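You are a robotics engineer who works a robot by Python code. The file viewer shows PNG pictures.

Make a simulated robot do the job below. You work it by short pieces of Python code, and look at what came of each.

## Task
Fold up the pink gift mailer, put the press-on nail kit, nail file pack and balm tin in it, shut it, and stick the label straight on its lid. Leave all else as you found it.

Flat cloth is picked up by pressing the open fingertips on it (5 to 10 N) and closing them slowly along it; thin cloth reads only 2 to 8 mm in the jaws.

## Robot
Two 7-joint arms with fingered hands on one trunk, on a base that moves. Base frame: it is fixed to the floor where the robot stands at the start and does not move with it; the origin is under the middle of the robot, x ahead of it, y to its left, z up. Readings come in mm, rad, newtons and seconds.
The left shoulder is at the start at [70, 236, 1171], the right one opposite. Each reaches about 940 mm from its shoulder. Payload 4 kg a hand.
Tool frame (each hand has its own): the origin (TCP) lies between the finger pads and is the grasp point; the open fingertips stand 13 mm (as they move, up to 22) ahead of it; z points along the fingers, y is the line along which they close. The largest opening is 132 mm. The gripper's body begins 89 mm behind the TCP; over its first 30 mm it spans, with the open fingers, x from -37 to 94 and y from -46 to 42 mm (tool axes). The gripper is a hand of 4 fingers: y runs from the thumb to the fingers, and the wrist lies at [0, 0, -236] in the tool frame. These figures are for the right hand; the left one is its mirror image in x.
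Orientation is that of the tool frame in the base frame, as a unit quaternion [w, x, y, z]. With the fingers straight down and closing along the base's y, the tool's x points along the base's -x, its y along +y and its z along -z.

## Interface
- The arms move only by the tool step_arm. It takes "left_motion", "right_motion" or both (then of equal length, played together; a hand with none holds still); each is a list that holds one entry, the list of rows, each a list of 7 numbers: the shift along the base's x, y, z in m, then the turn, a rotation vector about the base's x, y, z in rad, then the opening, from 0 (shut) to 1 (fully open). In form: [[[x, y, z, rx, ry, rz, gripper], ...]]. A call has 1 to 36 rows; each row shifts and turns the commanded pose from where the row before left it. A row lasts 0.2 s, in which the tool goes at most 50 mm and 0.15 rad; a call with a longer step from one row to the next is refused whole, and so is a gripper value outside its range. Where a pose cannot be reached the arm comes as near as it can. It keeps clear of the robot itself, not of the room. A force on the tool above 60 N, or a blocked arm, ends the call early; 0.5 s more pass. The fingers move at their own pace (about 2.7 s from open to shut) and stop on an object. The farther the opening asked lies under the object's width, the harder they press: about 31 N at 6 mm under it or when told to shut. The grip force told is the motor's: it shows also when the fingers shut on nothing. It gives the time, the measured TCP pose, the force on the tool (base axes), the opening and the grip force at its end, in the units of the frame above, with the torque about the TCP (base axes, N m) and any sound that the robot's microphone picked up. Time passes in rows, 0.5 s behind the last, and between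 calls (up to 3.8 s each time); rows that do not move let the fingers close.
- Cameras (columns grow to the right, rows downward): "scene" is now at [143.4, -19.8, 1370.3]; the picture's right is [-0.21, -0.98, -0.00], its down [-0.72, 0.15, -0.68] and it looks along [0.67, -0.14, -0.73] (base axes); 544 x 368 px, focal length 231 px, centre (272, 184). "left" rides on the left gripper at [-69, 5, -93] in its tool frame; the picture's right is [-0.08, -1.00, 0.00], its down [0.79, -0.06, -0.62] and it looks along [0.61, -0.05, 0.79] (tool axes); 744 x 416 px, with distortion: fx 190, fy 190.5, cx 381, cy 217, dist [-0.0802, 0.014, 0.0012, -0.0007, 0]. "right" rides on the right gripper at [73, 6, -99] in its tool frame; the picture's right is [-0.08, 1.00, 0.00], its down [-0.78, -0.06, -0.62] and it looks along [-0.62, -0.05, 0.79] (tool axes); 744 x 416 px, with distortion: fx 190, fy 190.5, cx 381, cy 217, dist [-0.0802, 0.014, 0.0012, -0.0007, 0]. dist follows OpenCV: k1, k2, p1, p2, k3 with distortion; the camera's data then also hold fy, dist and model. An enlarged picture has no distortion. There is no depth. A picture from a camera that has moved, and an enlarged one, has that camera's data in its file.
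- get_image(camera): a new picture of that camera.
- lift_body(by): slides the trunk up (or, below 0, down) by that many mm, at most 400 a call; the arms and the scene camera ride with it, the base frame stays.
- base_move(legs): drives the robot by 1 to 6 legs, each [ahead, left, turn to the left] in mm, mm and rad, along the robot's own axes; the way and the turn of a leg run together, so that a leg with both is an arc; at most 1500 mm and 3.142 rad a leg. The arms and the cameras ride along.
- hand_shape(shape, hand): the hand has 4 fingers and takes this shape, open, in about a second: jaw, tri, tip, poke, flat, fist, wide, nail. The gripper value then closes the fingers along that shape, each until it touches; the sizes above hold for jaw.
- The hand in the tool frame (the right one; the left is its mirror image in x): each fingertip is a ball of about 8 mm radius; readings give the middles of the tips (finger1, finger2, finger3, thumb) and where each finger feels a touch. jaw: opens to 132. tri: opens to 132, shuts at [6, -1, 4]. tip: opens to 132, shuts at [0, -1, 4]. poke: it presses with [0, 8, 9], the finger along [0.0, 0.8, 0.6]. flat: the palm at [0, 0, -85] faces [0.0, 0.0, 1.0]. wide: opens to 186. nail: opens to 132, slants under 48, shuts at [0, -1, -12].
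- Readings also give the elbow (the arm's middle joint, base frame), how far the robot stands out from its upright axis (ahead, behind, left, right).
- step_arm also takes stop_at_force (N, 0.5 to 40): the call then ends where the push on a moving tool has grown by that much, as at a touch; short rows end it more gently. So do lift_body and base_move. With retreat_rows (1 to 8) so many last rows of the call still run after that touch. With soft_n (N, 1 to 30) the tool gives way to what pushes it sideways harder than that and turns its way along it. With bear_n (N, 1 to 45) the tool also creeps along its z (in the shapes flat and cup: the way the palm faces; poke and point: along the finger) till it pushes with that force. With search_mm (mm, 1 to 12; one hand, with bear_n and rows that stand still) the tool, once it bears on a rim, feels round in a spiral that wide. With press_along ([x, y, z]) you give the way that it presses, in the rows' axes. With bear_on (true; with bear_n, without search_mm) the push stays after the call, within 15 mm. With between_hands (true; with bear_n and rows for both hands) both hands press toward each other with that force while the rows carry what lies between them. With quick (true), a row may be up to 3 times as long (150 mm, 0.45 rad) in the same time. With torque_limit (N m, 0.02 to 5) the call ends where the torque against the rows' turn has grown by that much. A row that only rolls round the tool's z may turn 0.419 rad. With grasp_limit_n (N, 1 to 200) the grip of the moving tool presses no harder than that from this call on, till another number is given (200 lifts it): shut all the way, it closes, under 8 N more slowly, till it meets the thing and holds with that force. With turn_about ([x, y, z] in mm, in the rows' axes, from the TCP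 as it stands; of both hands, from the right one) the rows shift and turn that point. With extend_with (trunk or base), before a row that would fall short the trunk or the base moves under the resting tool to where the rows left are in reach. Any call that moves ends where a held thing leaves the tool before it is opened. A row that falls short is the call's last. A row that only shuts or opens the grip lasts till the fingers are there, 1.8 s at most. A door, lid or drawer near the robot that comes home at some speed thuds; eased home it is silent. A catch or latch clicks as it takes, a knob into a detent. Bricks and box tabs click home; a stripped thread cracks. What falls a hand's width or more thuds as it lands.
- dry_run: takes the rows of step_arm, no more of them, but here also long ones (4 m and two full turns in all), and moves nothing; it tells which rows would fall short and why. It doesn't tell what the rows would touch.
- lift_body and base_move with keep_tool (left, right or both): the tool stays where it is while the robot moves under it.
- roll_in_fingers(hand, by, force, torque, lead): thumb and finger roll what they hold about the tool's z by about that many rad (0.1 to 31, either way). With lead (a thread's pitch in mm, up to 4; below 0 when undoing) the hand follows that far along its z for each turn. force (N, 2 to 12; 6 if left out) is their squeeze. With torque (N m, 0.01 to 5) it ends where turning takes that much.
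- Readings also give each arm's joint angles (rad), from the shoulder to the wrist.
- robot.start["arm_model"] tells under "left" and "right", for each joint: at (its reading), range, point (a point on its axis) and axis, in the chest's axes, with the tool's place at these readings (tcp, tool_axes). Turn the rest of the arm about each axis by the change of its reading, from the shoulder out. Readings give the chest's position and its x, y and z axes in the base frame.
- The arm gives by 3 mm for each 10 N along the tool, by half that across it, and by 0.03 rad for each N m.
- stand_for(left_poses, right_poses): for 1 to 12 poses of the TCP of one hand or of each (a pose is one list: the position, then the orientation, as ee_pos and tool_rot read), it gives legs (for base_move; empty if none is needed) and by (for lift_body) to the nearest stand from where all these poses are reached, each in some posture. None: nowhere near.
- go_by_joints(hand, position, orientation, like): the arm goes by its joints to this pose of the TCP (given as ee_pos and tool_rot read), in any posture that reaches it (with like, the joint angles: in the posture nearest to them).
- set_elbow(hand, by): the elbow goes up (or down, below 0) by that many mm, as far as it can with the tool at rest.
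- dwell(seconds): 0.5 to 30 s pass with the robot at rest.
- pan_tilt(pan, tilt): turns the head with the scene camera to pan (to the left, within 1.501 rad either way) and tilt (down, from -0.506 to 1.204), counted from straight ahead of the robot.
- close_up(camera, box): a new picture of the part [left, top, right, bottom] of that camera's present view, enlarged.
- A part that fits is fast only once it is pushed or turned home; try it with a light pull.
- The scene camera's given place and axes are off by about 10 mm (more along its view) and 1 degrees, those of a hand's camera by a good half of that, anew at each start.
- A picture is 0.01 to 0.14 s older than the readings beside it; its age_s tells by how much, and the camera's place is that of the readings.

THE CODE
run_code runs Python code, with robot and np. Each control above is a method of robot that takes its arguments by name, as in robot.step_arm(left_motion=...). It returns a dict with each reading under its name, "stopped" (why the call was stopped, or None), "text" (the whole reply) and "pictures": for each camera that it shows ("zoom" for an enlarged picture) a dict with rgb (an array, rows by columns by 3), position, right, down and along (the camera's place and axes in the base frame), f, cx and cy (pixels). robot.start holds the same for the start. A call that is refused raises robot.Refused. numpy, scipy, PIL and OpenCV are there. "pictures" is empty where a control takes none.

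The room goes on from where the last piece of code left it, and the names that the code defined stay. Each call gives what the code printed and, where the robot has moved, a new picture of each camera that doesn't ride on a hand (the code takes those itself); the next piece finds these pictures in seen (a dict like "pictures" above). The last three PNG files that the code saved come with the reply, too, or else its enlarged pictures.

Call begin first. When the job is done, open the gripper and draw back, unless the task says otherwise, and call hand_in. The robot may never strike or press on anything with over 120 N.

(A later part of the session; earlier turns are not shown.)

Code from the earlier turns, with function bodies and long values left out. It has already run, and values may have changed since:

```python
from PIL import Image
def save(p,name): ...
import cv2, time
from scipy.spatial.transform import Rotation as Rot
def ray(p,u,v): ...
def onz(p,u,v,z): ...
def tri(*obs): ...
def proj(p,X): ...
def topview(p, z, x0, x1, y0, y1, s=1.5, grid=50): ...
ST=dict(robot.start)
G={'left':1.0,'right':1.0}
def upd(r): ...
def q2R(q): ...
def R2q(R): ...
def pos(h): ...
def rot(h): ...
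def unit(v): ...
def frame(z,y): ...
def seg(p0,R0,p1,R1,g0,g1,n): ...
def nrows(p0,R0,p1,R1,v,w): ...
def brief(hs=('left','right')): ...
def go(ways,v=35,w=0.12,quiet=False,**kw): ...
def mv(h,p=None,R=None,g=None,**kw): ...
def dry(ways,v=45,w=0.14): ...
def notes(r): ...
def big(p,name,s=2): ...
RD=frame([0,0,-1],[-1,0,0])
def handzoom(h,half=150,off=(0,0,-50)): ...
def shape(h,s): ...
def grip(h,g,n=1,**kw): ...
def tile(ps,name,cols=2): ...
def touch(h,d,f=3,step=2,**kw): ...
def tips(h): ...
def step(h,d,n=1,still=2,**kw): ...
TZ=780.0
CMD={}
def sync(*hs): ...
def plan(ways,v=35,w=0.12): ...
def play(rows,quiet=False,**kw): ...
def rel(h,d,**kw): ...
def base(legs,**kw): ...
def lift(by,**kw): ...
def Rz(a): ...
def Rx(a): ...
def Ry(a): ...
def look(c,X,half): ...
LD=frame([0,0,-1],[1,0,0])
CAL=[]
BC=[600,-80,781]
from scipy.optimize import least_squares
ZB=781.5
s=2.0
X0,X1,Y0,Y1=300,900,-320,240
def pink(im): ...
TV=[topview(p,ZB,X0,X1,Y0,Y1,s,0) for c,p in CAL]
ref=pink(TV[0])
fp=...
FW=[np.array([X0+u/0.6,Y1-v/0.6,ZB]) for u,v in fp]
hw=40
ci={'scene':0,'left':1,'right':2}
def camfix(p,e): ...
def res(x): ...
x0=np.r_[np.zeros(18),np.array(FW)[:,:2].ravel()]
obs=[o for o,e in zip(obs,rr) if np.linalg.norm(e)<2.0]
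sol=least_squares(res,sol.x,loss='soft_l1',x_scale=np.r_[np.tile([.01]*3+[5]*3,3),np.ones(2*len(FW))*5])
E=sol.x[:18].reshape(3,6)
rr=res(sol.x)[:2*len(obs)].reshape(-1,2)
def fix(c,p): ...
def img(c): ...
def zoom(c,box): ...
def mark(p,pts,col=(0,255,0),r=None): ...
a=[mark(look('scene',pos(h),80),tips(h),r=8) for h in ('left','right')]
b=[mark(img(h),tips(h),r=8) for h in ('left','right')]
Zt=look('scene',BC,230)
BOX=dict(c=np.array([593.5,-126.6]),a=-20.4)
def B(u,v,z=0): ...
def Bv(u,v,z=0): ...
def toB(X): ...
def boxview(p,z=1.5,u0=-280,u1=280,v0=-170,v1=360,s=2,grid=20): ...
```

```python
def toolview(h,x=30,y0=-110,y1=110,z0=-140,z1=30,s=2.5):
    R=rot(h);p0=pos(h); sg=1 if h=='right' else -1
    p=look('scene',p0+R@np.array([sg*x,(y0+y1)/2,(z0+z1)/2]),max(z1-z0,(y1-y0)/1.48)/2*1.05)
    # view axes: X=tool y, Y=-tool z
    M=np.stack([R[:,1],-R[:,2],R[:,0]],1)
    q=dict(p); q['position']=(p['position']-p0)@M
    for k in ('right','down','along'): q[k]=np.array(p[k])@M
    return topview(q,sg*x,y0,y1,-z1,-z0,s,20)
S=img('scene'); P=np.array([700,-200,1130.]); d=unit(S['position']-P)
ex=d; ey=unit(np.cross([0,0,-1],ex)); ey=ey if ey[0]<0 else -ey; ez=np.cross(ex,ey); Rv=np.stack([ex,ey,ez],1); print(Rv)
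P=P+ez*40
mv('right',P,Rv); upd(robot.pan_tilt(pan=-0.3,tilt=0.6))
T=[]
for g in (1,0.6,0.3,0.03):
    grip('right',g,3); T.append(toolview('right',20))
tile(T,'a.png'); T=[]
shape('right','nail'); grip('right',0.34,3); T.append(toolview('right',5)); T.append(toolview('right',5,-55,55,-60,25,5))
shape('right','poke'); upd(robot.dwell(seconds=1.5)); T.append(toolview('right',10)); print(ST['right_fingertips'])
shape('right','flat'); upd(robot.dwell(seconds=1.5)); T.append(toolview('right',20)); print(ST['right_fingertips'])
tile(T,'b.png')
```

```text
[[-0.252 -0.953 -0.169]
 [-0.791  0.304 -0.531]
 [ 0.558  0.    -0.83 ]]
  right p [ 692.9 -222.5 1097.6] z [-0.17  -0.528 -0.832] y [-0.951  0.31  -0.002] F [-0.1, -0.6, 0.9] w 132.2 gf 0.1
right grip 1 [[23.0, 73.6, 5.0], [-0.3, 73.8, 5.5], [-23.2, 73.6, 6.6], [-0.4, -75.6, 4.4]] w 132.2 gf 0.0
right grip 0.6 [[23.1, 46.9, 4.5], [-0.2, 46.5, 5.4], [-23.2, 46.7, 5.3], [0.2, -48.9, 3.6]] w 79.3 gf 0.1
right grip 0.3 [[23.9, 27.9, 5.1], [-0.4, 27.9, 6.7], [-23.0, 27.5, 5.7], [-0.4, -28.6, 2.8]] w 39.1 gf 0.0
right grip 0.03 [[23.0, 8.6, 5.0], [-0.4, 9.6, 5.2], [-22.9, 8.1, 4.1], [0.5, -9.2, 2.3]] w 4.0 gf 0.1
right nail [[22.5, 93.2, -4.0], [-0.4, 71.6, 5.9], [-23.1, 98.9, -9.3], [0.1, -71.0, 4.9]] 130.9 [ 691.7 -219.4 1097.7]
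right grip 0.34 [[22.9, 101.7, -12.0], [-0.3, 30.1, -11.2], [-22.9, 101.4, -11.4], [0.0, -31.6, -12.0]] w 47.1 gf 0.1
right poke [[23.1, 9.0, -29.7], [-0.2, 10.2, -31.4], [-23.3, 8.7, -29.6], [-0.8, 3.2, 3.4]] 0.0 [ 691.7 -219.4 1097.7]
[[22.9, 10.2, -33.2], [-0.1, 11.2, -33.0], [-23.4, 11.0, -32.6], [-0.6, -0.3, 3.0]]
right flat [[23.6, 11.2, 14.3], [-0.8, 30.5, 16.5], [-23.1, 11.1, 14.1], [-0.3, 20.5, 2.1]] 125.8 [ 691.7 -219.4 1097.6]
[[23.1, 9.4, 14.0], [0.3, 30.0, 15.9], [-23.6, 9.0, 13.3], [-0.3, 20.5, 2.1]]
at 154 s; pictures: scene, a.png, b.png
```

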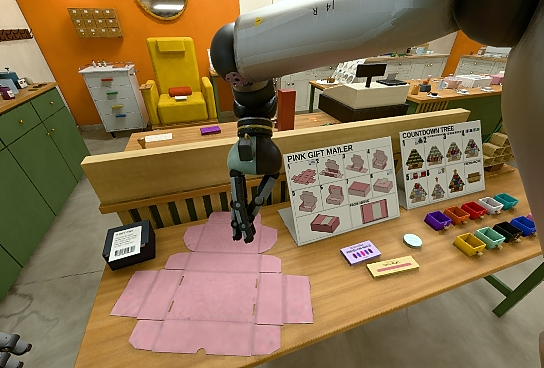

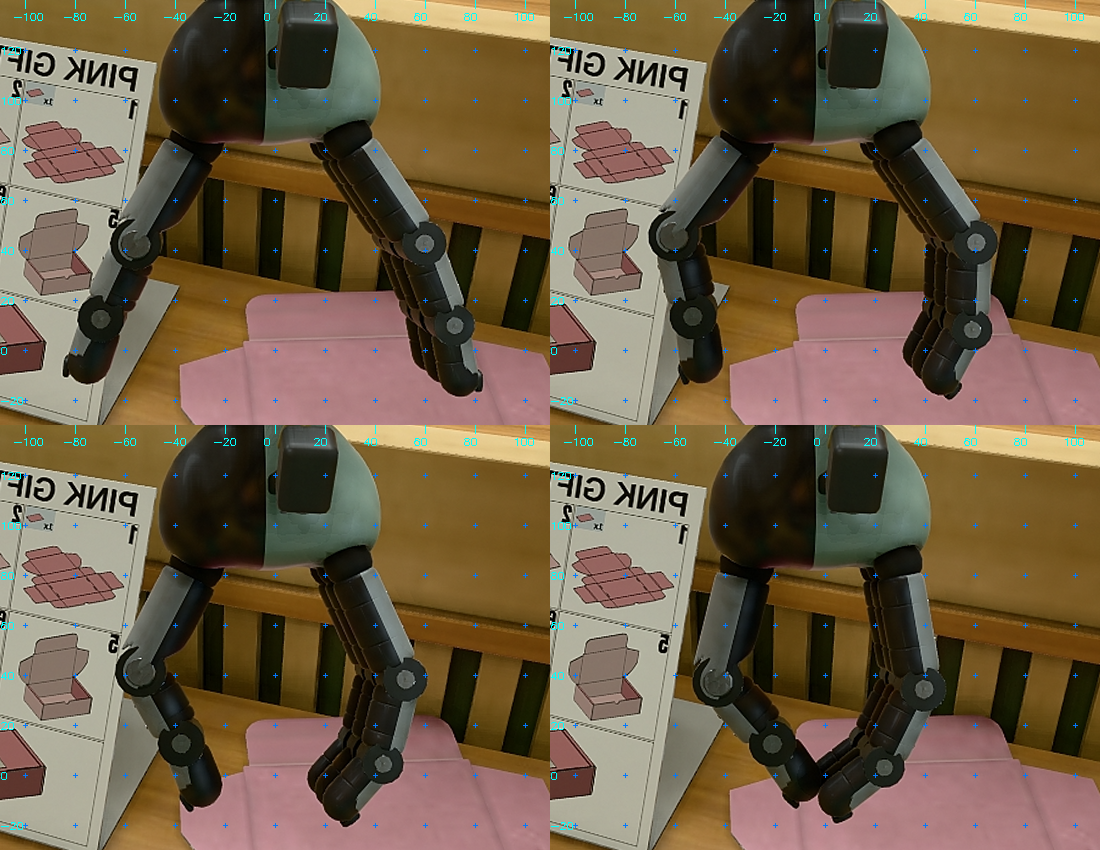

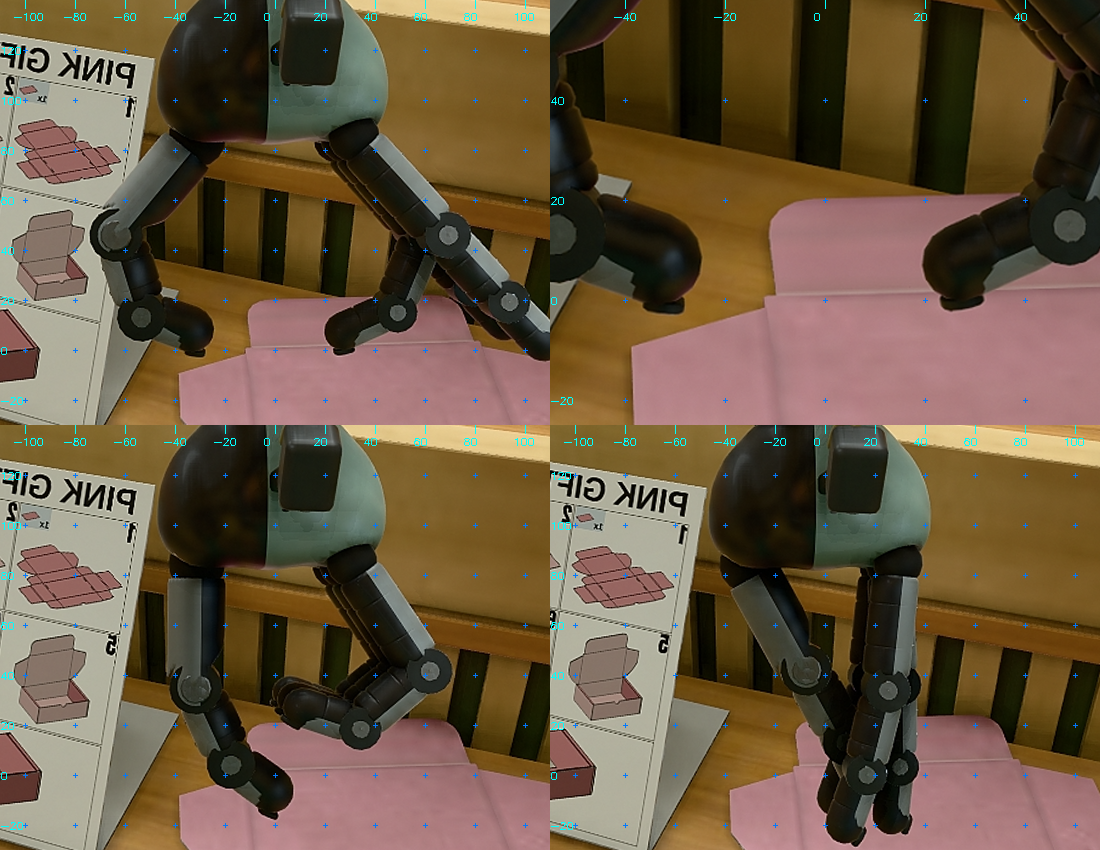

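```python
PAN={}
def mir(P): return [(-u,v) for u,v in P]
PAN['base']=(None,None,[(-113,-69),(113,-69),(113,69),(-113,69)])
PAN['front']=('base',((0,-69),(0,-1)),[(-110,-69),(110,-69),(110,-137),(-110,-137)])
PAN['back']=('base',((0,69),(0,1)),[(-110,69),(110,69),(110,137),(-110,137)])
PAN['lid']=('back',((0,137),(0,1)),[(-103,137),(103,137),(103,271),(-103,271)])
PAN['tuck']=('lid',((0,271),(0,1)),[(-98,271),(98,271),(98,315),(93,328),(80,333),(-80,333),(-93,328),(-98,315)])
ear=[(110,73),(172,73),(175,76),(175,118),(150,132),(110,134)]
wing=[(103,139),(120,143),(135,155),(150,174),(161,198),(161,243),(103,263)]
for sname,sg in (('R',1),('L',-1)):
    m=(lambda P:P) if sg>0 else mir
    PAN['eF'+sname]=('front',((sg*110,0),(sg,0)),m([(u,-v) for u,v in ear]))
    PAN['eB'+sname]=('back',((sg*110,0),(sg,0)),m(ear))
    PAN['w'+sname]=('lid',((sg*103,0),(sg,0)),m(wing))
    PAN['s'+sname]=('base',((sg*113,0),(sg,0)),m([(113,-70),(181,-70),(181,70),(113,70)]))
    PAN['t'+sname]=('s'+sname,((sg*181,0),(sg,0)),m([(181,-66),(188,-66),(188,66),(181,66)]))
    PAN['i'+sname]=('t'+sname,((sg*188,0),(sg,0)),m([(188,-65),(254,-63),(254,63),(188,65)]))
ANG={k:0. for k in PAN}
def panT(k,A):
    par,hg,_=PAN[k]
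    if par is None: return np.eye(3),np.array([0,0,1.0])
    Rp,tp=panT(par,A); o=np.r_[hg[0],0.]; d=np.r_[hg[1],0.]
    Rk=Rot.from_rotvec(np.cross(d,[0,0,1])*np.radians(A[k])).as_matrix()
    return Rp@Rk, tp+Rp@(o-Rk@o)
def PB(k,u,v,n=0,A=None):
    R,t=panT(k,{**ANG,**(A or {})}); return R@np.array([u,v,n],float)+t
def PW(k,u,v,n=0,A=None): return B(*PB(k,u,v,n,A))
def overlay(p,A=None,s=2,col=(0,255,0),keys=None):
    im=cv2.resize(p['rgb'],None,fx=s,fy=s,interpolation=cv2.INTER_CUBIC)
    for k in keys or PAN:
        P=np.array([PW(k,u,v,0,A) for u,v in PAN[k][2]]); 
        if ((P-p['position'])@p['along']).min()<5: continue
        uv=(proj(p,P)+0.5)*s-0.5
        cv2.polylines(im,[np.round(uv*4).astype(np.int32)],True,col,1,cv2.LINE_AA,2)
    return im
GS=[0,0.03,0.3,0.6,1.0]
FIN=np.array([[[28,-90],[38,-35],[22,-5],[8,5]],[[28,-90],[39,-35],[23,-5],[9.5,5]],[[28,-90],[52,-39],[42,-7],[28,5]],[[28,-90],[60,-43],[57,-10],[47,5]],[[28,-90],[60,-43],[72,-12],[74,5]]],float)
THU=np.array([[[-30,-88],[-42,-38],[-21,-13],[-9,3]],[[-30,-88],[-43,-38],[-22,-13],[-11,3]],[[-30,-88],[-54,-41],[-38,-13],[-29,3]],[[-30,-88],[-61,-45],[-53,-14],[-49,4]],[[-30,-88],[-57,-42],[-70,-13],[-76,4]]],float)
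def chain(T,g): return np.array([[np.interp(g,GS,T[:,i,j]) for j in range(2)] for i in range(4)])
def handpts(h,g):
    sg=1 if h=='right' else -1; out=[]
    for nm,x,C in [('f1',23*sg,chain(FIN,g)),('f2',0,chain(FIN,g)),('f3',-23*sg,chain(FIN,g)),('th',0,chain(THU,g))]:
        for i in range(3):
            for t in np.linspace(0,1,6)[:-1]:
                c=C[i]*(1-t)+C[i+1]*t; out.append((nm+'_'+'pmd'[i],[x,c[0],c[1]],9.5 if i<2 else 8.5))
        out.append((nm+'_tip',[x,*C[3]],8.5))
    for x in (-15,15):
        for y in (-20,18): out.append(('palm',[x,y,-110],26))
    for z in range(-130,-241,-20): out.append(('wrist',[0,0,z],42))
    for x,z in [(55,-110),(75,-105),(80,-115)]: out.append(('cam',[sg*x,6,z],17))
    return [o[0] for o in out],np.array([o[1] for o in out],float),np.array([o[2] for o in out])
def handW(h,p,R,g):
    n,P,r=handpts(h,g); return n,np.array(p)+P@R.T,r
def pdist(k,X,A):
    R,t=panT(k,A); L=(toB(X)-t)@R; poly=np.array(PAN[k][2],np.float32)
    d2=np.array([max(0,-cv2.pointPolygonTest(poly,(float(a),float(b)),True)) for a,b in L[:,:2]])
    return np.hypot(d2,L[:,2])-0.8
def clear(h,p,R,g,A=None,lim=8,other=None,show=True):
    A={**ANG,**(A or {})}; n,X,r=handW(h,p,R,g); out={}
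    for k in PAN:
        d=pdist(k,X,A)-r; i=d.argmin()
        if d[i]<lim: out[k]=(n[i],round(float(d[i])))
    on=(X[:,1]>EDGE-r*0.7)&(X[:,0]>288-r*0.7)
    if on.any():
        d=np.where(on,X[:,2]-TZ-r,99); i=d.argmin()
        if d[i]<lim: out['table']=(n[i],round(float(d[i])))
    if other is not None:
        n2,X2,r2=handW('left' if h=='right' else 'right',*other)
        D=np.linalg.norm(X[:,None]-X2[None],axis=2)-r[:,None]-r2[None]; i,j=np.unravel_index(D.argmin(),D.shape)
        if D[i,j]<25: out['other']=(n[i],n2[j],round(float(D[i,j])))
    if show: print('   clear',h,out)
    return out
shape('right','jaw'); grip('right',1,3)
mv('right',[900,-280,1000],RD); upd(robot.pan_tilt(pan=0,tilt=0.95))
S=img('scene'); p=look('scene',[450,-200,780],220)
Image.fromarray(topview(p,780,260,700,-350,-150,2.5,20)).save('a.png')
Image.fromarray(overlay(look('scene',BC,230))).save('b.png')
```

```text
right jaw [[22.5, 68.4, 7.6], [-0.4, 71.0, 7.8], [-22.9, 67.8, 7.4], [0.3, -69.2, 7.5]] 132.0 [ 691.7 -219.4 1097.7]
right grip 1 [[22.9, 73.8, 4.9], [-0.2, 74.3, 6.1], [-23.5, 74.2, 5.9], [0.7, -75.3, 3.1]] w 131.6 gf 0.1
  right p [ 901.5 -280.7 1000.6] z [-0.006  0.006 -1.   ] y [-1.    -0.     0.006] F [0.1, 0.4, 0.5] w 131.5 gf 0.0
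at 159 s; pictures: scene, a.png, b.png
```

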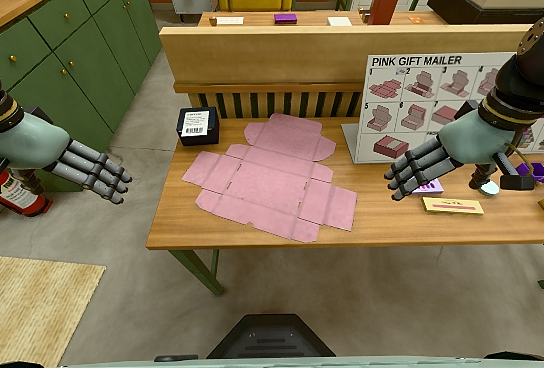

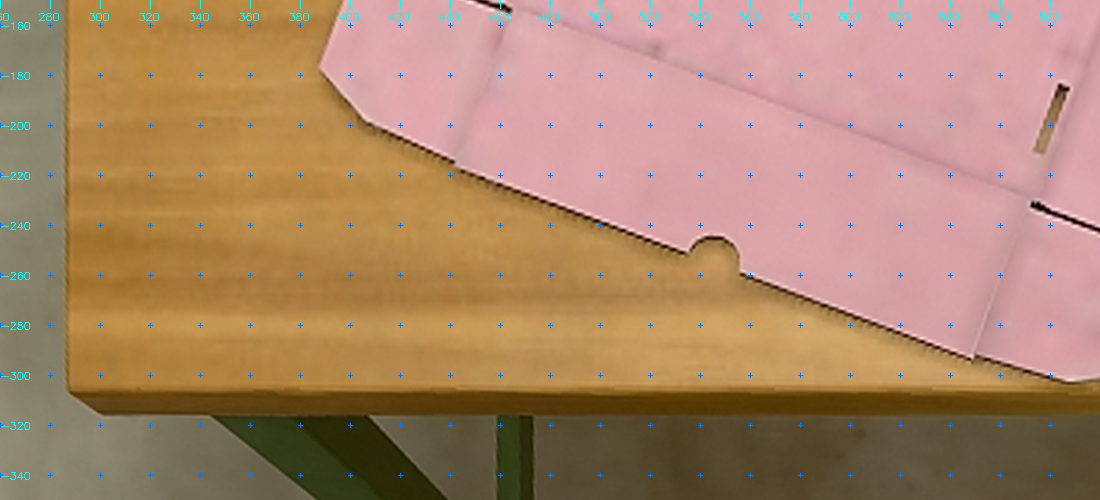

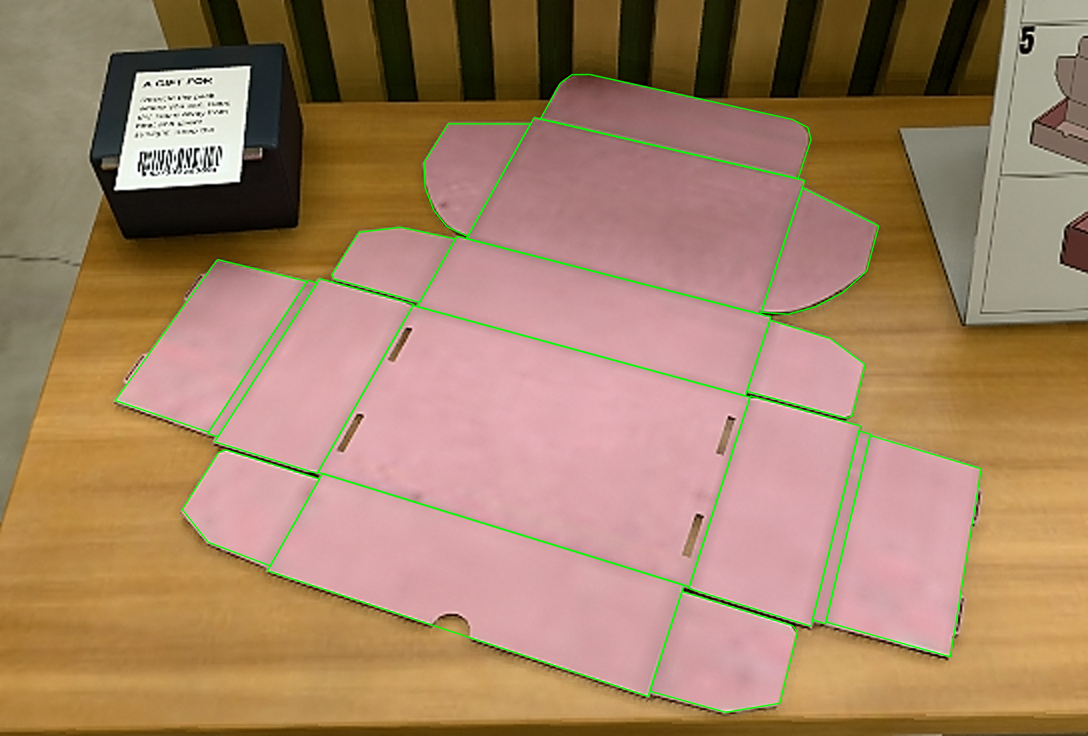

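```python
EDGE=-306.
Rl=Rz(BOX['a'])@LD
go({'left':[(B(0,35,130),Rl),(B(0,35,30),Rl)]})
touch('left',[0,0,-25],3)
r=play({'left':[[0,0,0,0,0,0,1.0]]*5},bear_n=8); print(tips('left'))
```

```text
left p [603.4 -93.9 809.3] z [-0.002 -0.004 -1.   ] y [ 0.938 -0.348 -0.001] F [-0.8, 0.3, -0.9] w 131.8 gf 0.0
  ! left_touch: [-, -, -, [0.6, -75.5, 11.9]]
  ! stopped in row 10 (left hand): the force on the tool changed by as much as was asked; the commanded pose now lies on the row's line, as far along as the tool got
  STOPPED
  left p [604.8 -93.3 796. ] z [ 0.001 -0.004 -1.   ] y [ 0.938 -0.348  0.002] F [0.4, 0.2, 1.8] w 131.8 gf 0.0
  ! left_touch: [[-23.4, 74.1, 12.2], [0.4, 74.0, 12.3], [22.9, 73.9, 11.7], [-0.5, -75.9, 10.7]]
  left p [605.3 -93.6 794.2] z [ 0.004  0.001 -1.   ] y [ 0.937 -0.348  0.004] F [-0.5, -1.3, 8.2] w 131.7 gf 0.1
[[ 666.319 -140.77   789.44 ]
 [ 674.688 -119.662  788.99 ]
 [ 682.55   -97.621  789.039]
 [ 533.741  -67.457  789.9  ]]
at 167 s; pictures: scene
```

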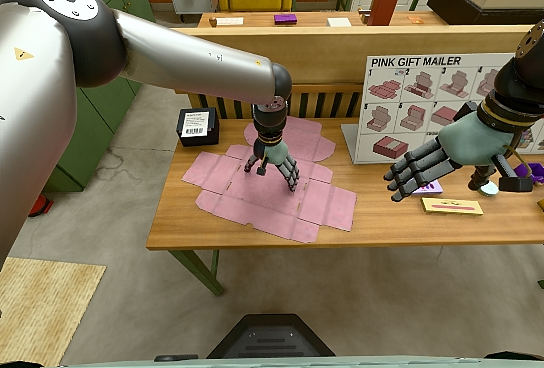

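```python
def slide(h,c,a,f=8,v=8,w=0.04):
    # carry the blank under hand h to centre c, angle a
    p,R=CMD[h]; pb=toB(p); Rb=Rz(BOX['a']).T@R
    old=dict(BOX); n=int(max(np.linalg.norm(np.array(c)-old['c'])/v,abs(np.radians(a-old['a']))/w,1))+1; rows=[]
    for i in range(n):
        t=(i+1)/n; BOX['c']=old['c']*(1-t)+np.array(c,float)*t; BOX['a']=old['a']*(1-t)+a*t
        p1=B(*pb); R1=Rz(BOX['a'])@Rb; rows+=seg(p,R,p1,R1,G[h],G[h],1); p,R=p1,R1
    return play({h:rows},bear_n=f)
slide('left',[597,-177],-17)
slide('left',[600,-227],0)
Image.fromarray(overlay(look('scene',B(0,60),250))).save('b.png')
```

```text
! left_touch: [[-23.0, 74.1, 11.0], [0.8, 74.1, 10.5], [23.4, 75.4, 12.0], [0.1, -74.9, 11.1]]
  left p [ 605.8 -139.6  794. ] z [ 0.002  0.004 -1.   ] y [ 0.957 -0.29   0.001] F [0.4, 2.7, 9.5] w 131.2 gf 0.1
  ! left_touch: [[-23.1, 74.0, 12.1], [-0.4, 74.3, 11.7], [23.3, 74.7, 11.1], [0.4, -74.9, 10.4]]
  left p [ 600.1 -189.6  794.6] z [ 0.     0.003 -1.   ] y [1. 0. 0.] F [0.6, 2.6, 8.4] w 132.0 gf 0.0
at 171 s; pictures: scene, b.png
```

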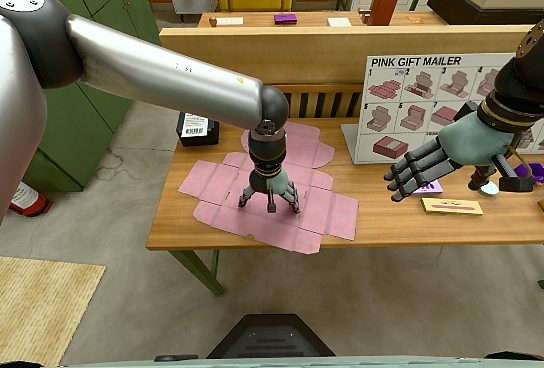

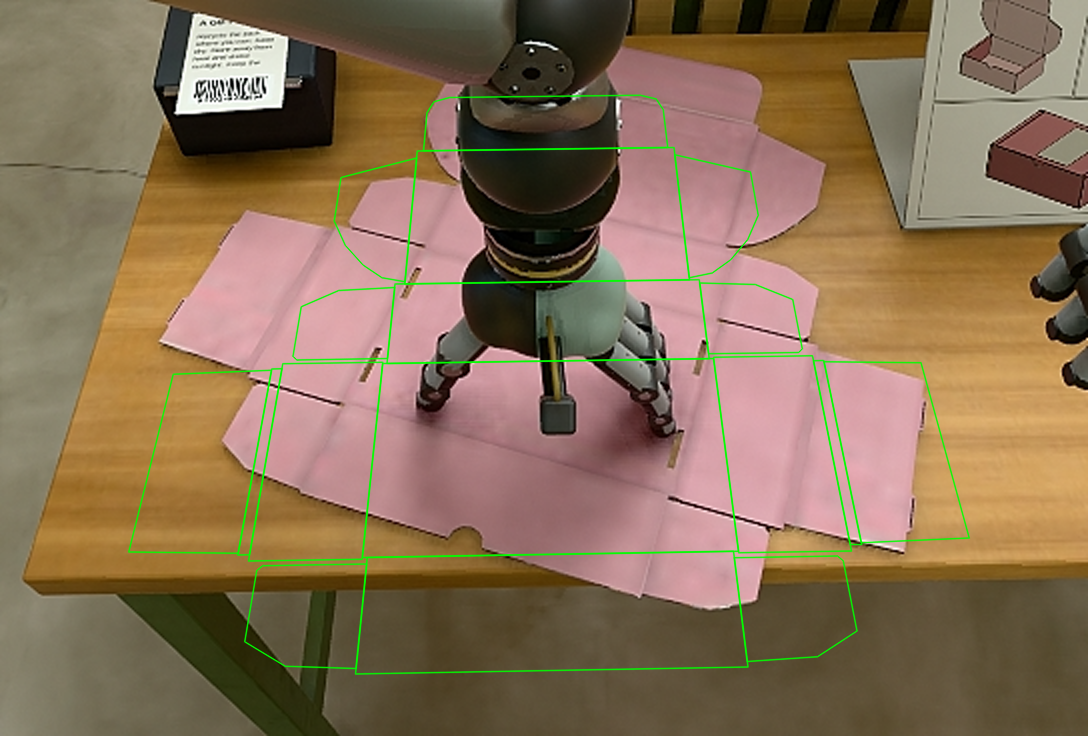

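```python
from scipy.optimize import minimize
def pinkw(im):
    f=cv2.GaussianBlur(im,(0,0),0.7).astype(np.float32); R_,G_,B_=f[...,0],f[...,1],f[...,2]
    a=(B_-G_)/(R_+10); b=(R_-G_)/(R_+10)
    pk=np.clip((a+0.09)/0.06,-1,1)
    w=np.where(b>0.14,pk,np.where(pk<0,pk,0))
    w=np.where((b<=0.14)&(a>-0.08),0,w)
    w[R_<70]=0
    return w.astype(np.float32)
def sil(p,A,keys=None):
    H,W=p['rgb'].shape[:2]; m=np.zeros((H*2,W*2),np.uint8)
    for k in keys or PAN:
        R,t=panT(k,A); P=np.c_[np.array(PAN[k][2],float),np.zeros(len(PAN[k][2]))]@R.T+t
        P=P@Rz(BOX['a']).T+np.r_[BOX['c'],TZ]
        uv=(proj(p,P)+0.5)*2-0.5
        cv2.fillPoly(m,[np.round(uv*16).astype(np.int32)],255,cv2.LINE_AA,4)
    return cv2.resize(m,(W,H),interpolation=cv2.INTER_AREA).astype(np.float32)/255
def fit(ps,names=(),pose=True,stepa=8,stepp=8):
    if isinstance(ps,dict): ps=[ps]
    Ws=[pinkw(p['rgb']) for p in ps]; names=list(names)
    x0=np.array(([*BOX['c'],BOX['a']] if pose else [])+[ANG[k] for k in names],float); o=3 if pose else 0
    def put(x):
        if pose: BOX['c']=np.array(x[:2]); BOX['a']=float(x[2])
        for k,a in zip(names,x[o:]): ANG[k]=float(a)
    def f(x):
        put(x); return -sum(float((sil(p,ANG)*w).sum()) for p,w in zip(ps,Ws))
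    st=np.array(([stepp,stepp,stepp/3] if pose else [])+[stepa]*len(names),float)
    for sc in (1,0.3):
        r=minimize(f,x0,method='Nelder-Mead',options=dict(initial_simplex=np.vstack([x0,x0+np.diag(st*sc)]),xatol=0.1,fatol=1,maxfev=900)); x0=r.x
    put(x0); print('fit',BOX['c'],round(BOX['a'],2),{k:round(ANG[k],1) for k in names})
rel('left',[0,0,50])
BOX.update(c=np.array([593.,-147]),a=-18.)
p=look('scene',B(0,60),250); fit(p)
Image.fromarray(overlay(p,s=1.5)).save('b.png')
shape('left','wide'); upd(robot.dwell(seconds=1)); print(ST['left_fingertips'])
Rl=Rz(BOX['a'])@LD
go({'left':[(B(0,40,40),Rl),(B(0,40,12),Rl)]})
touch('left',[0,0,-25],3)
r=play({'left':[[0,0,0,0,0,0,1.0]]*5},bear_n=6); print(tips('left'))
slide('left',BOX['c']+[0,-30],BOX['a'],f=6,v=4)
p=look('scene',B(0,60),250); Image.fromarray(overlay(p,s=1.5)).save('c.png'); fit(p)
```

```text
left p [ 596.7 -192.9  842.1] z [ 0.     0.003 -1.   ] y [1. 0. 0.] F [0.3, 0.1, 1.2] w 131.1 gf 0.0
  off target left [-3.4 -3.3 -2.5] 0.0
fit [ 591.774 -157.829] -18.41 {}
left wide [[-22.4, 101.0, -11.1], [0.5, 101.2, -12.1], [22.9, 100.6, -10.7], [0.0, -100.5, -15.0]] 183.6 [ 596.7 -192.8  842.4]
[[-22.5, 100.4, -12.4], [0.2, 102.0, -12.7], [23.3, 101.7, -12.5], [0.0, -101.8, -15.9]]
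  left p [ 601.9 -122.3  788.8] z [-0.006 -0.009 -1.   ] y [ 0.948 -0.318 -0.003] F [-0.1, -0.5, 0.3] w 184.4 gf 0.0
  off target left [-2.508 -2.423 -3.2  ] 0.011
  ! left_touch: [[-23.5, 101.8, -5.2], -, [23.3, 102.8, -6.2], -]
  ! stopped in row 8 (left hand): the force on the tool changed by as much as was asked; the commanded pose now lies on the row's line, as far along as the tool got
  STOPPED
  left p [ 601.2 -122.7  777.2] z [ 0.001 -0.004 -1.   ] y [ 0.948 -0.318  0.002] F [-0.3, 0.2, 1.4] w 185.0 gf 0.0
  ! left_touch: [[-22.8, 101.9, -6.5], [-0.2, 104.1, -6.1], [22.9, 103.0, -7.3], [0.2, -103.5, -7.7]]
  left p [ 601.7 -122.   775.9] z [ 0.003 -0.008 -1.   ] y [ 0.948 -0.317  0.005] F [0.3, -0.5, 5.8] w 185.7 gf 0.1
[[ 690.438 -176.456  790.189]
 [ 698.997 -155.282  789.453]
 [ 705.842 -132.57   791.   ]
 [ 503.998  -89.763  791.055]]
  ! left_touch: [[-22.9, 101.8, -6.1], [-0.5, 101.7, -6.7], [23.7, 102.8, -6.1], [0.7, -104.3, -8.3]]
  left p [ 603.6 -150.   775.2] z [ 0.011 -0.005 -1.   ] y [ 0.95  -0.311  0.012] F [0.4, 1.4, 5.6] w 185.7 gf 0.1
fit [ 591.892 -164.427] -18.6 {}
at 180 s; pictures: scene, b.png, c.png
```

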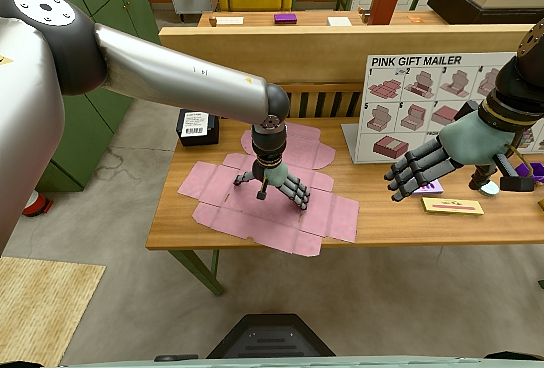

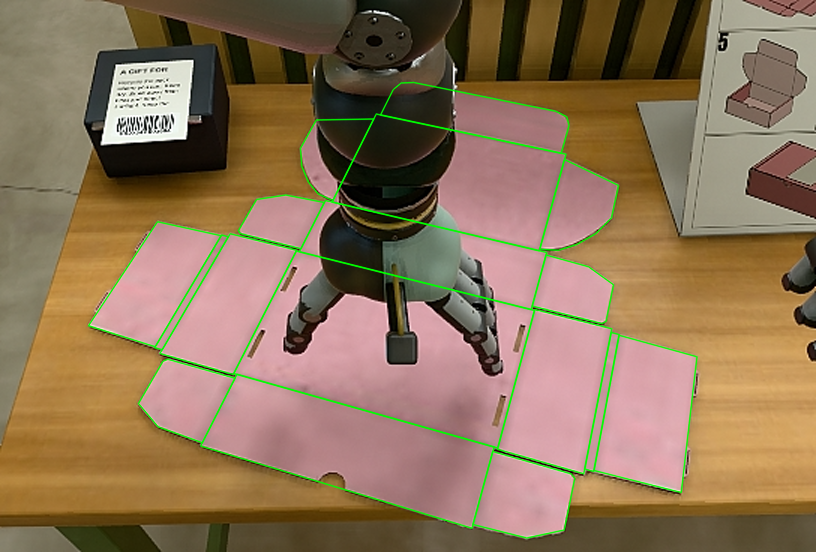

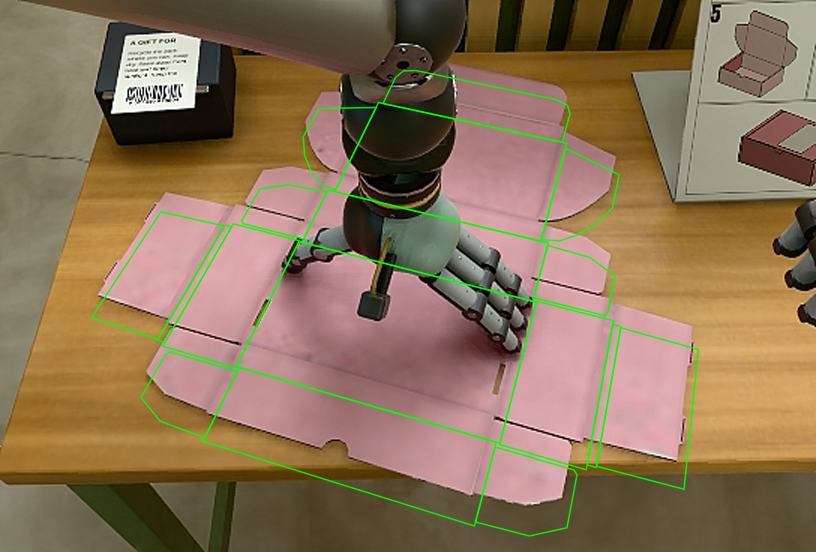

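```python
rel('left',[0,0,120]); shape('left','jaw'); mv('left',[380,-250,960],LD)
upd(robot.pan_tilt(pan=-1.5,tilt=0.45)); Sa=img('scene')
upd(robot.pan_tilt(pan=0,tilt=0.95))
mv('right',[950,-330,1050],Rx(-75)@RD); Ra=img('right')
tile([Sa,Ra],'a.png',1)
for fy in (1,-1):
  for yaw in (0,25):
    R=Rz(yaw)@frame([0,1,-0.1],[0,0,fy]); print(fy,yaw,robot.stand_for(right_poses=[[690,-326,781]+R2q(R)]).get('text'))
```

```text
left p [ 602.8 -152.3  893.5] z [-0.005 -0.006 -1.   ] y [ 0.949 -0.316 -0.003] F [-0.5, 0.3, 0.1] w 184.7 gf 0.0
left jaw [[-23.6, 75.6, 3.3], [0.1, 76.1, 3.3], [22.6, 75.6, 4.0], [-0.1, -77.6, 2.9]] 132.0 [ 602.9 -152.6  893.3]
  left p [ 376.  -252.   957.2] z [-0.007 -0.004 -1.   ] y [ 1.    -0.006 -0.007] F [-0.2, 0.5, 1.7] w 132.1 gf 0.1
  off target left [-4.  -2.  -2.8] 0.01
  ! right hand out of reach, approached as far as the arm can: row 5 (row 5: joint 3, 5 at its end (1 is at the shoulder); short by 9.0 mm and 0.122 rad)
  right p [ 915.5 -297.4 1019.4] z [ 0.004 -0.455 -0.89 ] y [-1.     0.    -0.004] F [-1.0, 0.5, -0.2] w 131.5 gf 0.1
  off target right [-34.5  32.6 -30.6] 0.837
1 0 legs: []
by: 0.0
1 25 legs: []
by: 0.0
-1 0 legs: []
by: 0.0
-1 25 legs: []
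by: 0.0
at 191 s; pictures: scene, a.png
```

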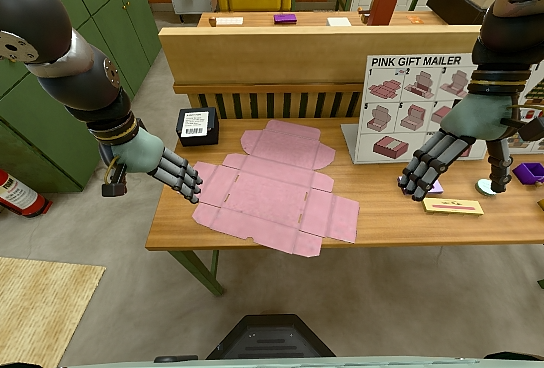

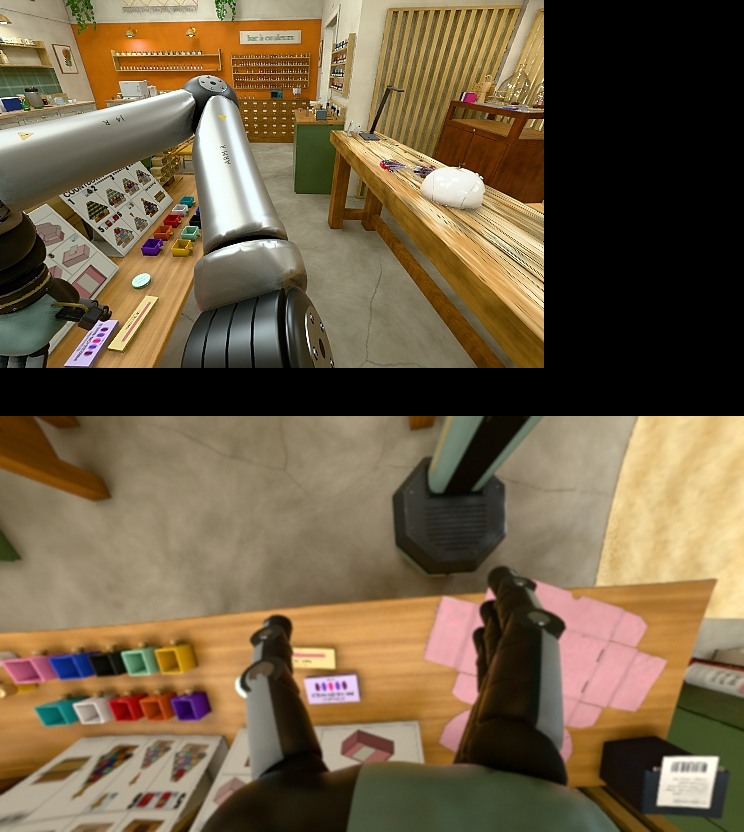

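```python
leg=onz(Sa,335,228,0); o,d=ray(Sa,330,133); t=(leg[0]-o[0])/d[0]; top=o+d*t; print(leg,top)
for z in (top[2]-40,top[2],top[2]+40): print(z,onz(Sa,330,133,z),onz(Sa,430,207,z),onz(Sa,543,291,z))
print(onz(Ra,422,12,0),onz(Ra,108,82,0))
for fy in (1,-1):
    R=Rz(10)@frame([0,1,-0.1],[0,0,fy])
    dry({'right':[([800,-380,900],Rz(10)@frame([0,1,-1],[-1,0,0])),([700,-380,800],R),([690,-326,781],R)]})
```

```text
[ 2628.074 -1118.631     0.   ] [2628.074 -972.331  947.249]
907.2492195613738 [ 2798.42  -1005.158   907.249] [ 1544.29  -1190.158   907.249] [ 1150.989 -1246.909   907.249]
947.2492195613738 [2628.074 -972.331  947.249] [ 1476.532 -1142.198   947.249] [ 1115.402 -1194.307   947.249]
987.2492195613738 [2457.728 -939.504  987.249] [ 1408.774 -1094.238   987.249] [ 1079.816 -1141.705   987.249]
[  664.169 -1193.849     0.   ] [ 2618.176 -1070.976     0.   ]
right hand would fall short: row 4, 5, 6, 7, 8, 9, 10, 12, 14, 16, 25 (row 4: joint 4 at its end (1 is at the shoulder); short by 7.0 mm and 0.052 rad; another posture of the arm reaches the last pose; with extend_with the robot looks for a place from which the rows are in reach)
right fingertips at the last pose, as now bent (base frame): [[665.0, -320.0, 855.0], [688.0, -316.0, 855.0], [710.0, -311.0, 855.0], [691.0, -331.0, 706.0]]
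right hand would fall short: row 4, 5, 6, 7, 8, 9, 10, 11, 12, 13, 14, 15, 16, 17, 18, 19, 20, 21, 22, 23 (row 4: joint 4 at its end (1 is at the shoulder); short by 7.0 mm and 0.052 rad; another posture of the arm reaches the last pose; with extend_with the robot looks for a place from which the rows are in reach)
right fingertips at the last pose, as now bent (base frame): [[713.0, -326.0, 708.0], [690.0, -330.0, 708.0], [668.0, -333.0, 707.0], [688.0, -316.0, 857.0]]
at 191 s; pictures: scene
```

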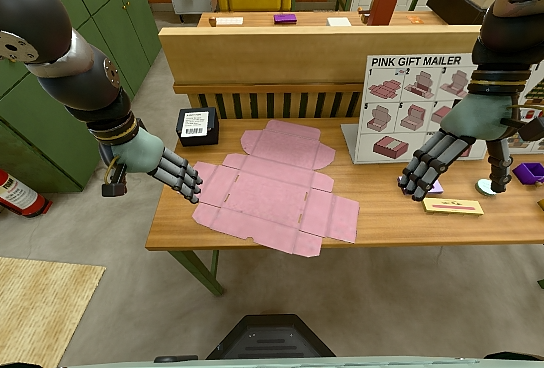

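```python
base([[-120,0,0]])
upd(robot.pan_tilt(pan=0,tilt=0.85))
for fy in (1,-1):
    R=Rz(10)@frame([0,1,-0.1],[0,0,fy])
    dry({'right':[([850,-380,900],Rz(20)@frame([0,1,-1],[-1,0,0])),([720,-390,800],R),([690,-326,781],R)]})
print(ST['stands out'])
```

```text
base [599.6, -781.6, 1.577] None
right hand would fall short: row 6, 7, 8, 9, 10, 13, 14, 17 (row 6: joint 4 at its end (1 is at the shoulder); short by 6.0 mm and 0.052 rad; another posture of the arm reaches the last pose; with extend_with the robot looks for a place from which the rows are in reach)
right fingertips at the last pose, as now bent (base frame): [[665.0, -317.0, 853.0], [687.0, -313.0, 853.0], [710.0, -308.0, 853.0], [690.0, -328.0, 704.0]]
right hand would fall short: row 6, 7, 8, 9, 10, 11, 12, 13, 14, 15, 16, 17, 18, 19, 20, 21, 22 (row 6: joint 4 at its end (1 is at the shoulder); short by 6.0 mm and 0.052 rad; another posture of the arm reaches the last pose; with extend_with the robot looks for a place from which the rows are in reach)
right fingertips at the last pose, as now bent (base frame): [[713.0, -322.0, 707.0], [690.0, -326.0, 707.0], [667.0, -329.0, 707.0], [688.0, -313.0, 856.0]]
[538.0, 288.0, 544.0, 527.0]
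at 194 s; pictures: scene
```

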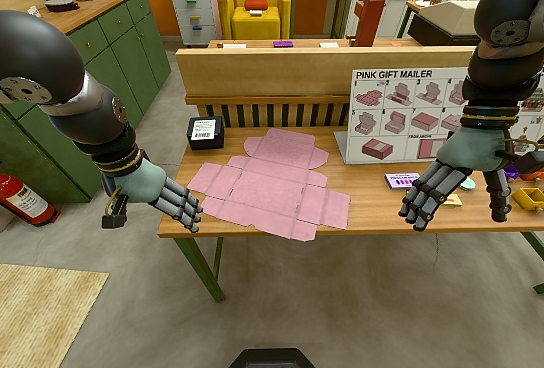

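```python
lift(110,keep_tool='both')
for fy in (1,-1):
    R=Rz(10)@frame([0,1,-0.1],[0,0,fy])
    dry({'right':[([830,-340,880],Rz(20)@frame([0,1,-1],[-1,0,0])),([720,-380,800],R),([690,-326,781],R)]})
print(ST['right_joint angles'],ST['right_elbow'])
```

```text
chest [596.2, -777.1, 1276.3] None
every row is in reach
right fingertips at the last pose, as now bent (base frame): [[663.0, -319.0, 855.0], [686.0, -315.0, 855.0], [708.0, -310.0, 855.0], [689.0, -330.0, 706.0]]
every row is in reach
right fingertips at the last pose, as now bent (base frame): [[711.0, -324.0, 708.0], [689.0, -328.0, 708.0], [666.0, -331.0, 708.0], [686.0, -315.0, 857.0]]
[2.334, 0.749, -2.56, 2.014, -1.265, 0.716, 0.946] [1059.4, -499.1, 1439.3]
at 196 s; pictures: scene
```

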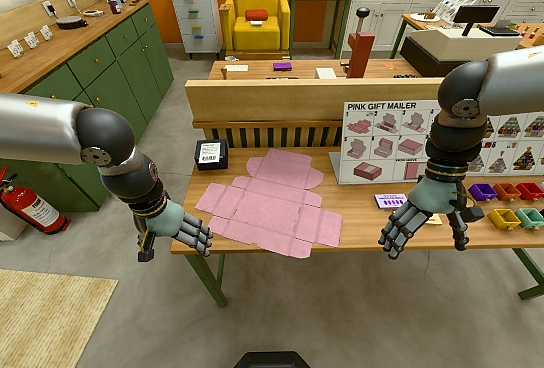

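```python
p=look('scene',B(0,60),250); fit(p)
Rp=Rz(5)@frame([0,1,-0.05],[0,0,1])
go({'right':[([830,-340,880],Rz(20)@frame([0,1,-1],[-1,0,0]),0.6),([710,-390,800],Rp,0.3),([688,-360,782],Rp,0.3)]})
mv('right',[686,-324,782],Rp,v=10)
print(tips('right'))
tile([mark(look('scene',pos('right'),70),tips('right')),img('right')],'a.png')
```

```text
fit [ 591.952 -165.205] -18.66 {}
  right p [ 685.5 -361.6  783.8] z [-0.089  0.995 -0.054] y [-0.004  0.054  0.999] F [-0.5, 0.6, 0.3] w 39.2 gf 0.0
  right p [ 683.1 -325.2  783.6] z [-0.089  0.995 -0.054] y [-0.004  0.054  0.999] F [-0.2, 0.2, 0.0] w 39.4 gf 0.1
[[ 659.499 -320.333  810.388]
 [ 682.366 -318.926  811.601]
 [ 705.855 -316.632  811.468]
 [ 683.038 -322.587  753.917]]
at 204 s; pictures: scene, a.png
```

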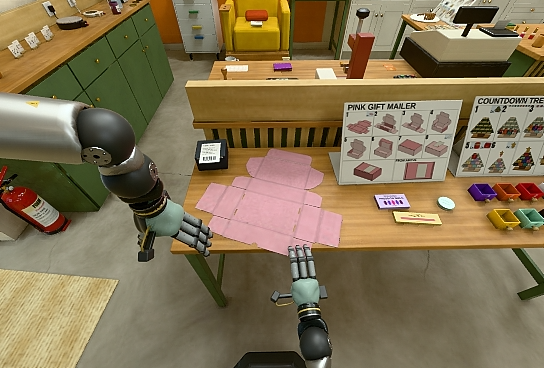

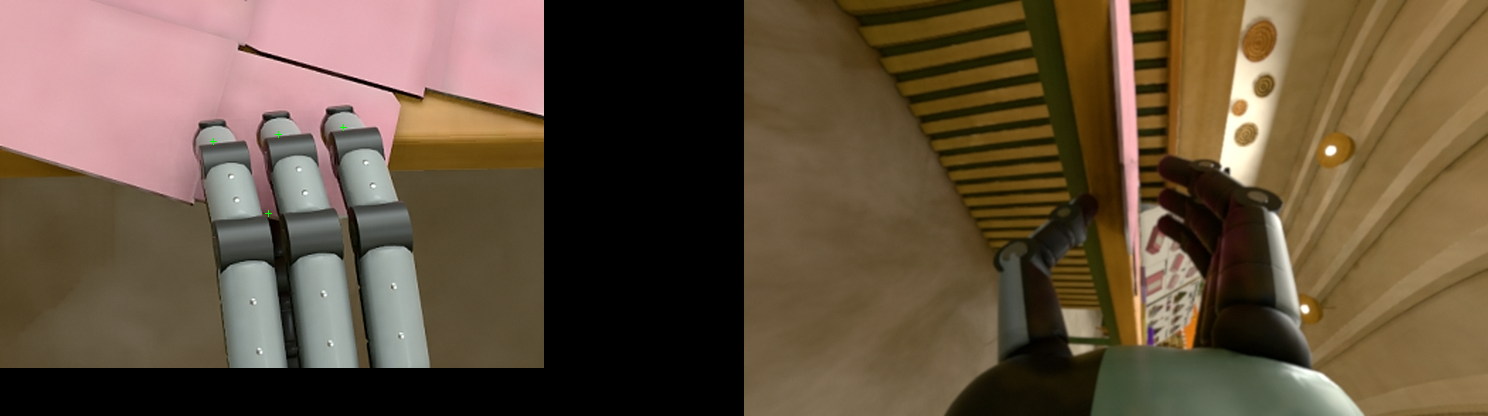

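```python
rel('right',[2,3,-1],quiet=True)
grip('right',0,3,grasp_limit_n=20); brief(['right'])
def carry(h,c,a,v=8,w=0.04,**kw):
    p,R=CMD[h]; pb=toB(p); Rb=Rz(BOX['a']).T@R
    old=dict(BOX); n=int(max(np.linalg.norm(np.array(c)-old['c'])/v,abs(np.radians(a-old['a']))/w,1))+1; rows=[]
    for i in range(n):
        t=(i+1)/n; BOX['c']=old['c']*(1-t)+np.array(c,float)*t; BOX['a']=old['a']*(1-t)+a*t
        p1=B(*pb); R1=Rz(BOX['a'])@Rb; rows+=seg(p,R,p1,R1,G[h],G[h],1); p,R=p1,R1
    return play({h:rows},**kw)
carry('right',[595,-200],-16,v=5)
carry('right',[600,-227],0,v=5,w=0.025)
p=look('scene',B(0,60),250); Image.fromarray(overlay(p,s=1.5)).save('c.png'); fit(p)
```

```text
! right_touch: [[23.0, 1.8, 4.5], [0.0, 1.1, 6.7], [-23.2, 0.7, 5.0], [-0.2, -2.2, 3.6]]
right grip 0 [[22.2, 6.3, 5.0], [0.5, 6.0, 5.9], [-23.3, 7.5, 5.7], [0.2, -9.3, 2.8]] w 0.1 gf 20.1
  right p [ 685.9 -320.1  782. ] z [-0.09   0.995 -0.052] y [-0.005  0.052  0.999] F [-0.3, 0.7, 1.8] w 0.1 gf 20.1
  ! right_touch: [[23.5, 0.1, 4.6], [0.0, 1.3, 5.9], [-23.7, 1.8, 5.2], [0.3, -2.3, 2.8]]
  right p [ 696.4 -351.   781.8] z [-0.13   0.99  -0.047] y [-0.011  0.046  0.999] F [-0.5, 1.9, 3.6] w 0.1 gf 20.2
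  ! right_touch: [[22.7, 0.6, 4.9], [0.1, 0.8, 6.5], [-21.9, 0.9, 5.3], [0.0, -2.0, 2.5]]
  right p [ 738.5 -345.   781.6] z [-0.397  0.917 -0.048] y [-0.022  0.043  0.999] F [0.0, 0.0, 3.0] w 0.1 gf 20.0
fit [ 602.786 -222.657] -1.82 {}
at 211 s; pictures: scene, c.png
```

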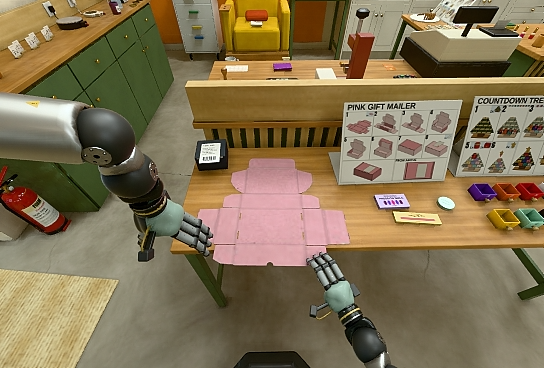

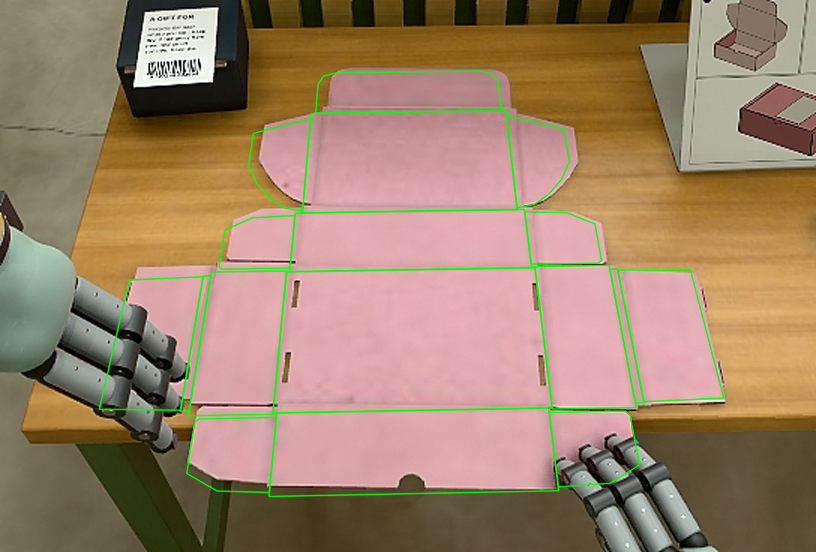

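```python
grip('right',0.3,2); rel('right',[15,-50,0],quiet=True)
def RB(R): return Rz(BOX['a'])@R
def hold(h,P,R,f=10,g=None,zt=13,above=60):
    # P: point in box frame (u,v) under the TCP
    go({h:[(B(P[0],P[1],above+zt),R,g),(B(P[0],P[1],zt+8),R,g)]},quiet=True)
    touch(h,[0,0,-20],3,quiet=True)
    return play({h:[[0,0,0,0,0,0,G[h]]]*4},bear_n=f,bear_on=True,press_along=[0,0,-1])
hold('left',(-115,42),RB(LD),12)
def ftip(g): return np.r_[0,chain(FIN,g)[3]]
def ttip(g): return np.r_[0,chain(THU,g)[3]]
def pitchF(a): # tool pointing +v, pitched down by a deg, fingers underneath/behind
    return RB(Rx(-a)@frame([0,1,0],[0,0,-1]))
def frontpose(th,off=9.5,g=0.6,u=30,rad=48):
    R=pitchF(np.interp(th,[0,40,90,150,180],[5,10,25,50,60])); T=PW('front',u,-69-rad,-off,{'front':th})
    return T-R@ftip(g),R,g
oth=(pos('left'),rot('left'),1.0)
for th in (0,30,60,90,120,150,165): clear('right',*frontpose(th),{'front':th},other=oth)
p0=frontpose(0,25)
dry({'right':[(p0[0]+[30,-70,0],p0[1],0.6),p0]+[frontpose(t) for t in range(0,151,30)]})
```

```text
right grip 0.3 [[23.5, 26.6, 5.0], [0.3, 27.6, 5.2], [-24.3, 27.9, 5.7], [0.2, -29.4, 4.0]] w 39.2 gf 0.0
  ! left_touch: [[-23.2, 73.7, 12.0], -, [22.6, 73.5, 13.2], -]
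  ! stopped in row 5 (left hand): the force on the tool changed by as much as was asked; the commanded pose now lies on the row's line, as far along as the tool got
  STOPPED
  ! left_touch: [[-22.6, 74.1, 11.3], [0.0, 74.1, 12.1], [22.9, 74.1, 12.4], [-0.1, -75.7, 10.9]]
  left p [ 490.4 -177.4  793.9] z [ 0.006  0.006 -1.   ] y [ 0.999 -0.034  0.006] F [-1.1, -2.1, 14.4] w 132.0 gf 0.1
   clear right {'front': ('f1_tip', 0)}
   clear right {'front': ('f1_tip', 0)}
   clear right {'front': ('f3_tip', 0)}
   clear right {'front': ('f3_tip', 0)}
   clear right {'front': ('f3_tip', 0)}
   clear right {'front': ('f3_tip', 0)}
   clear right {'front': ('f2_tip', 0)}
right hand would fall short: row 27, 28, 29, 30, 32 (row 27: joint 5, 7 at its end (1 is at the shoulder); short by 4.0 mm and 0.017 rad; another posture of the arm reaches the last pose; with extend_with the robot looks for a place from which the rows are in reach)
right fingertips at the last pose, as now bent (base frame): [[654.0, -241.0, 828.0], [631.0, -241.0, 828.0], [608.0, -241.0, 828.0], [632.0, -198.0, 865.0]]
at 219 s; pictures: scene
```

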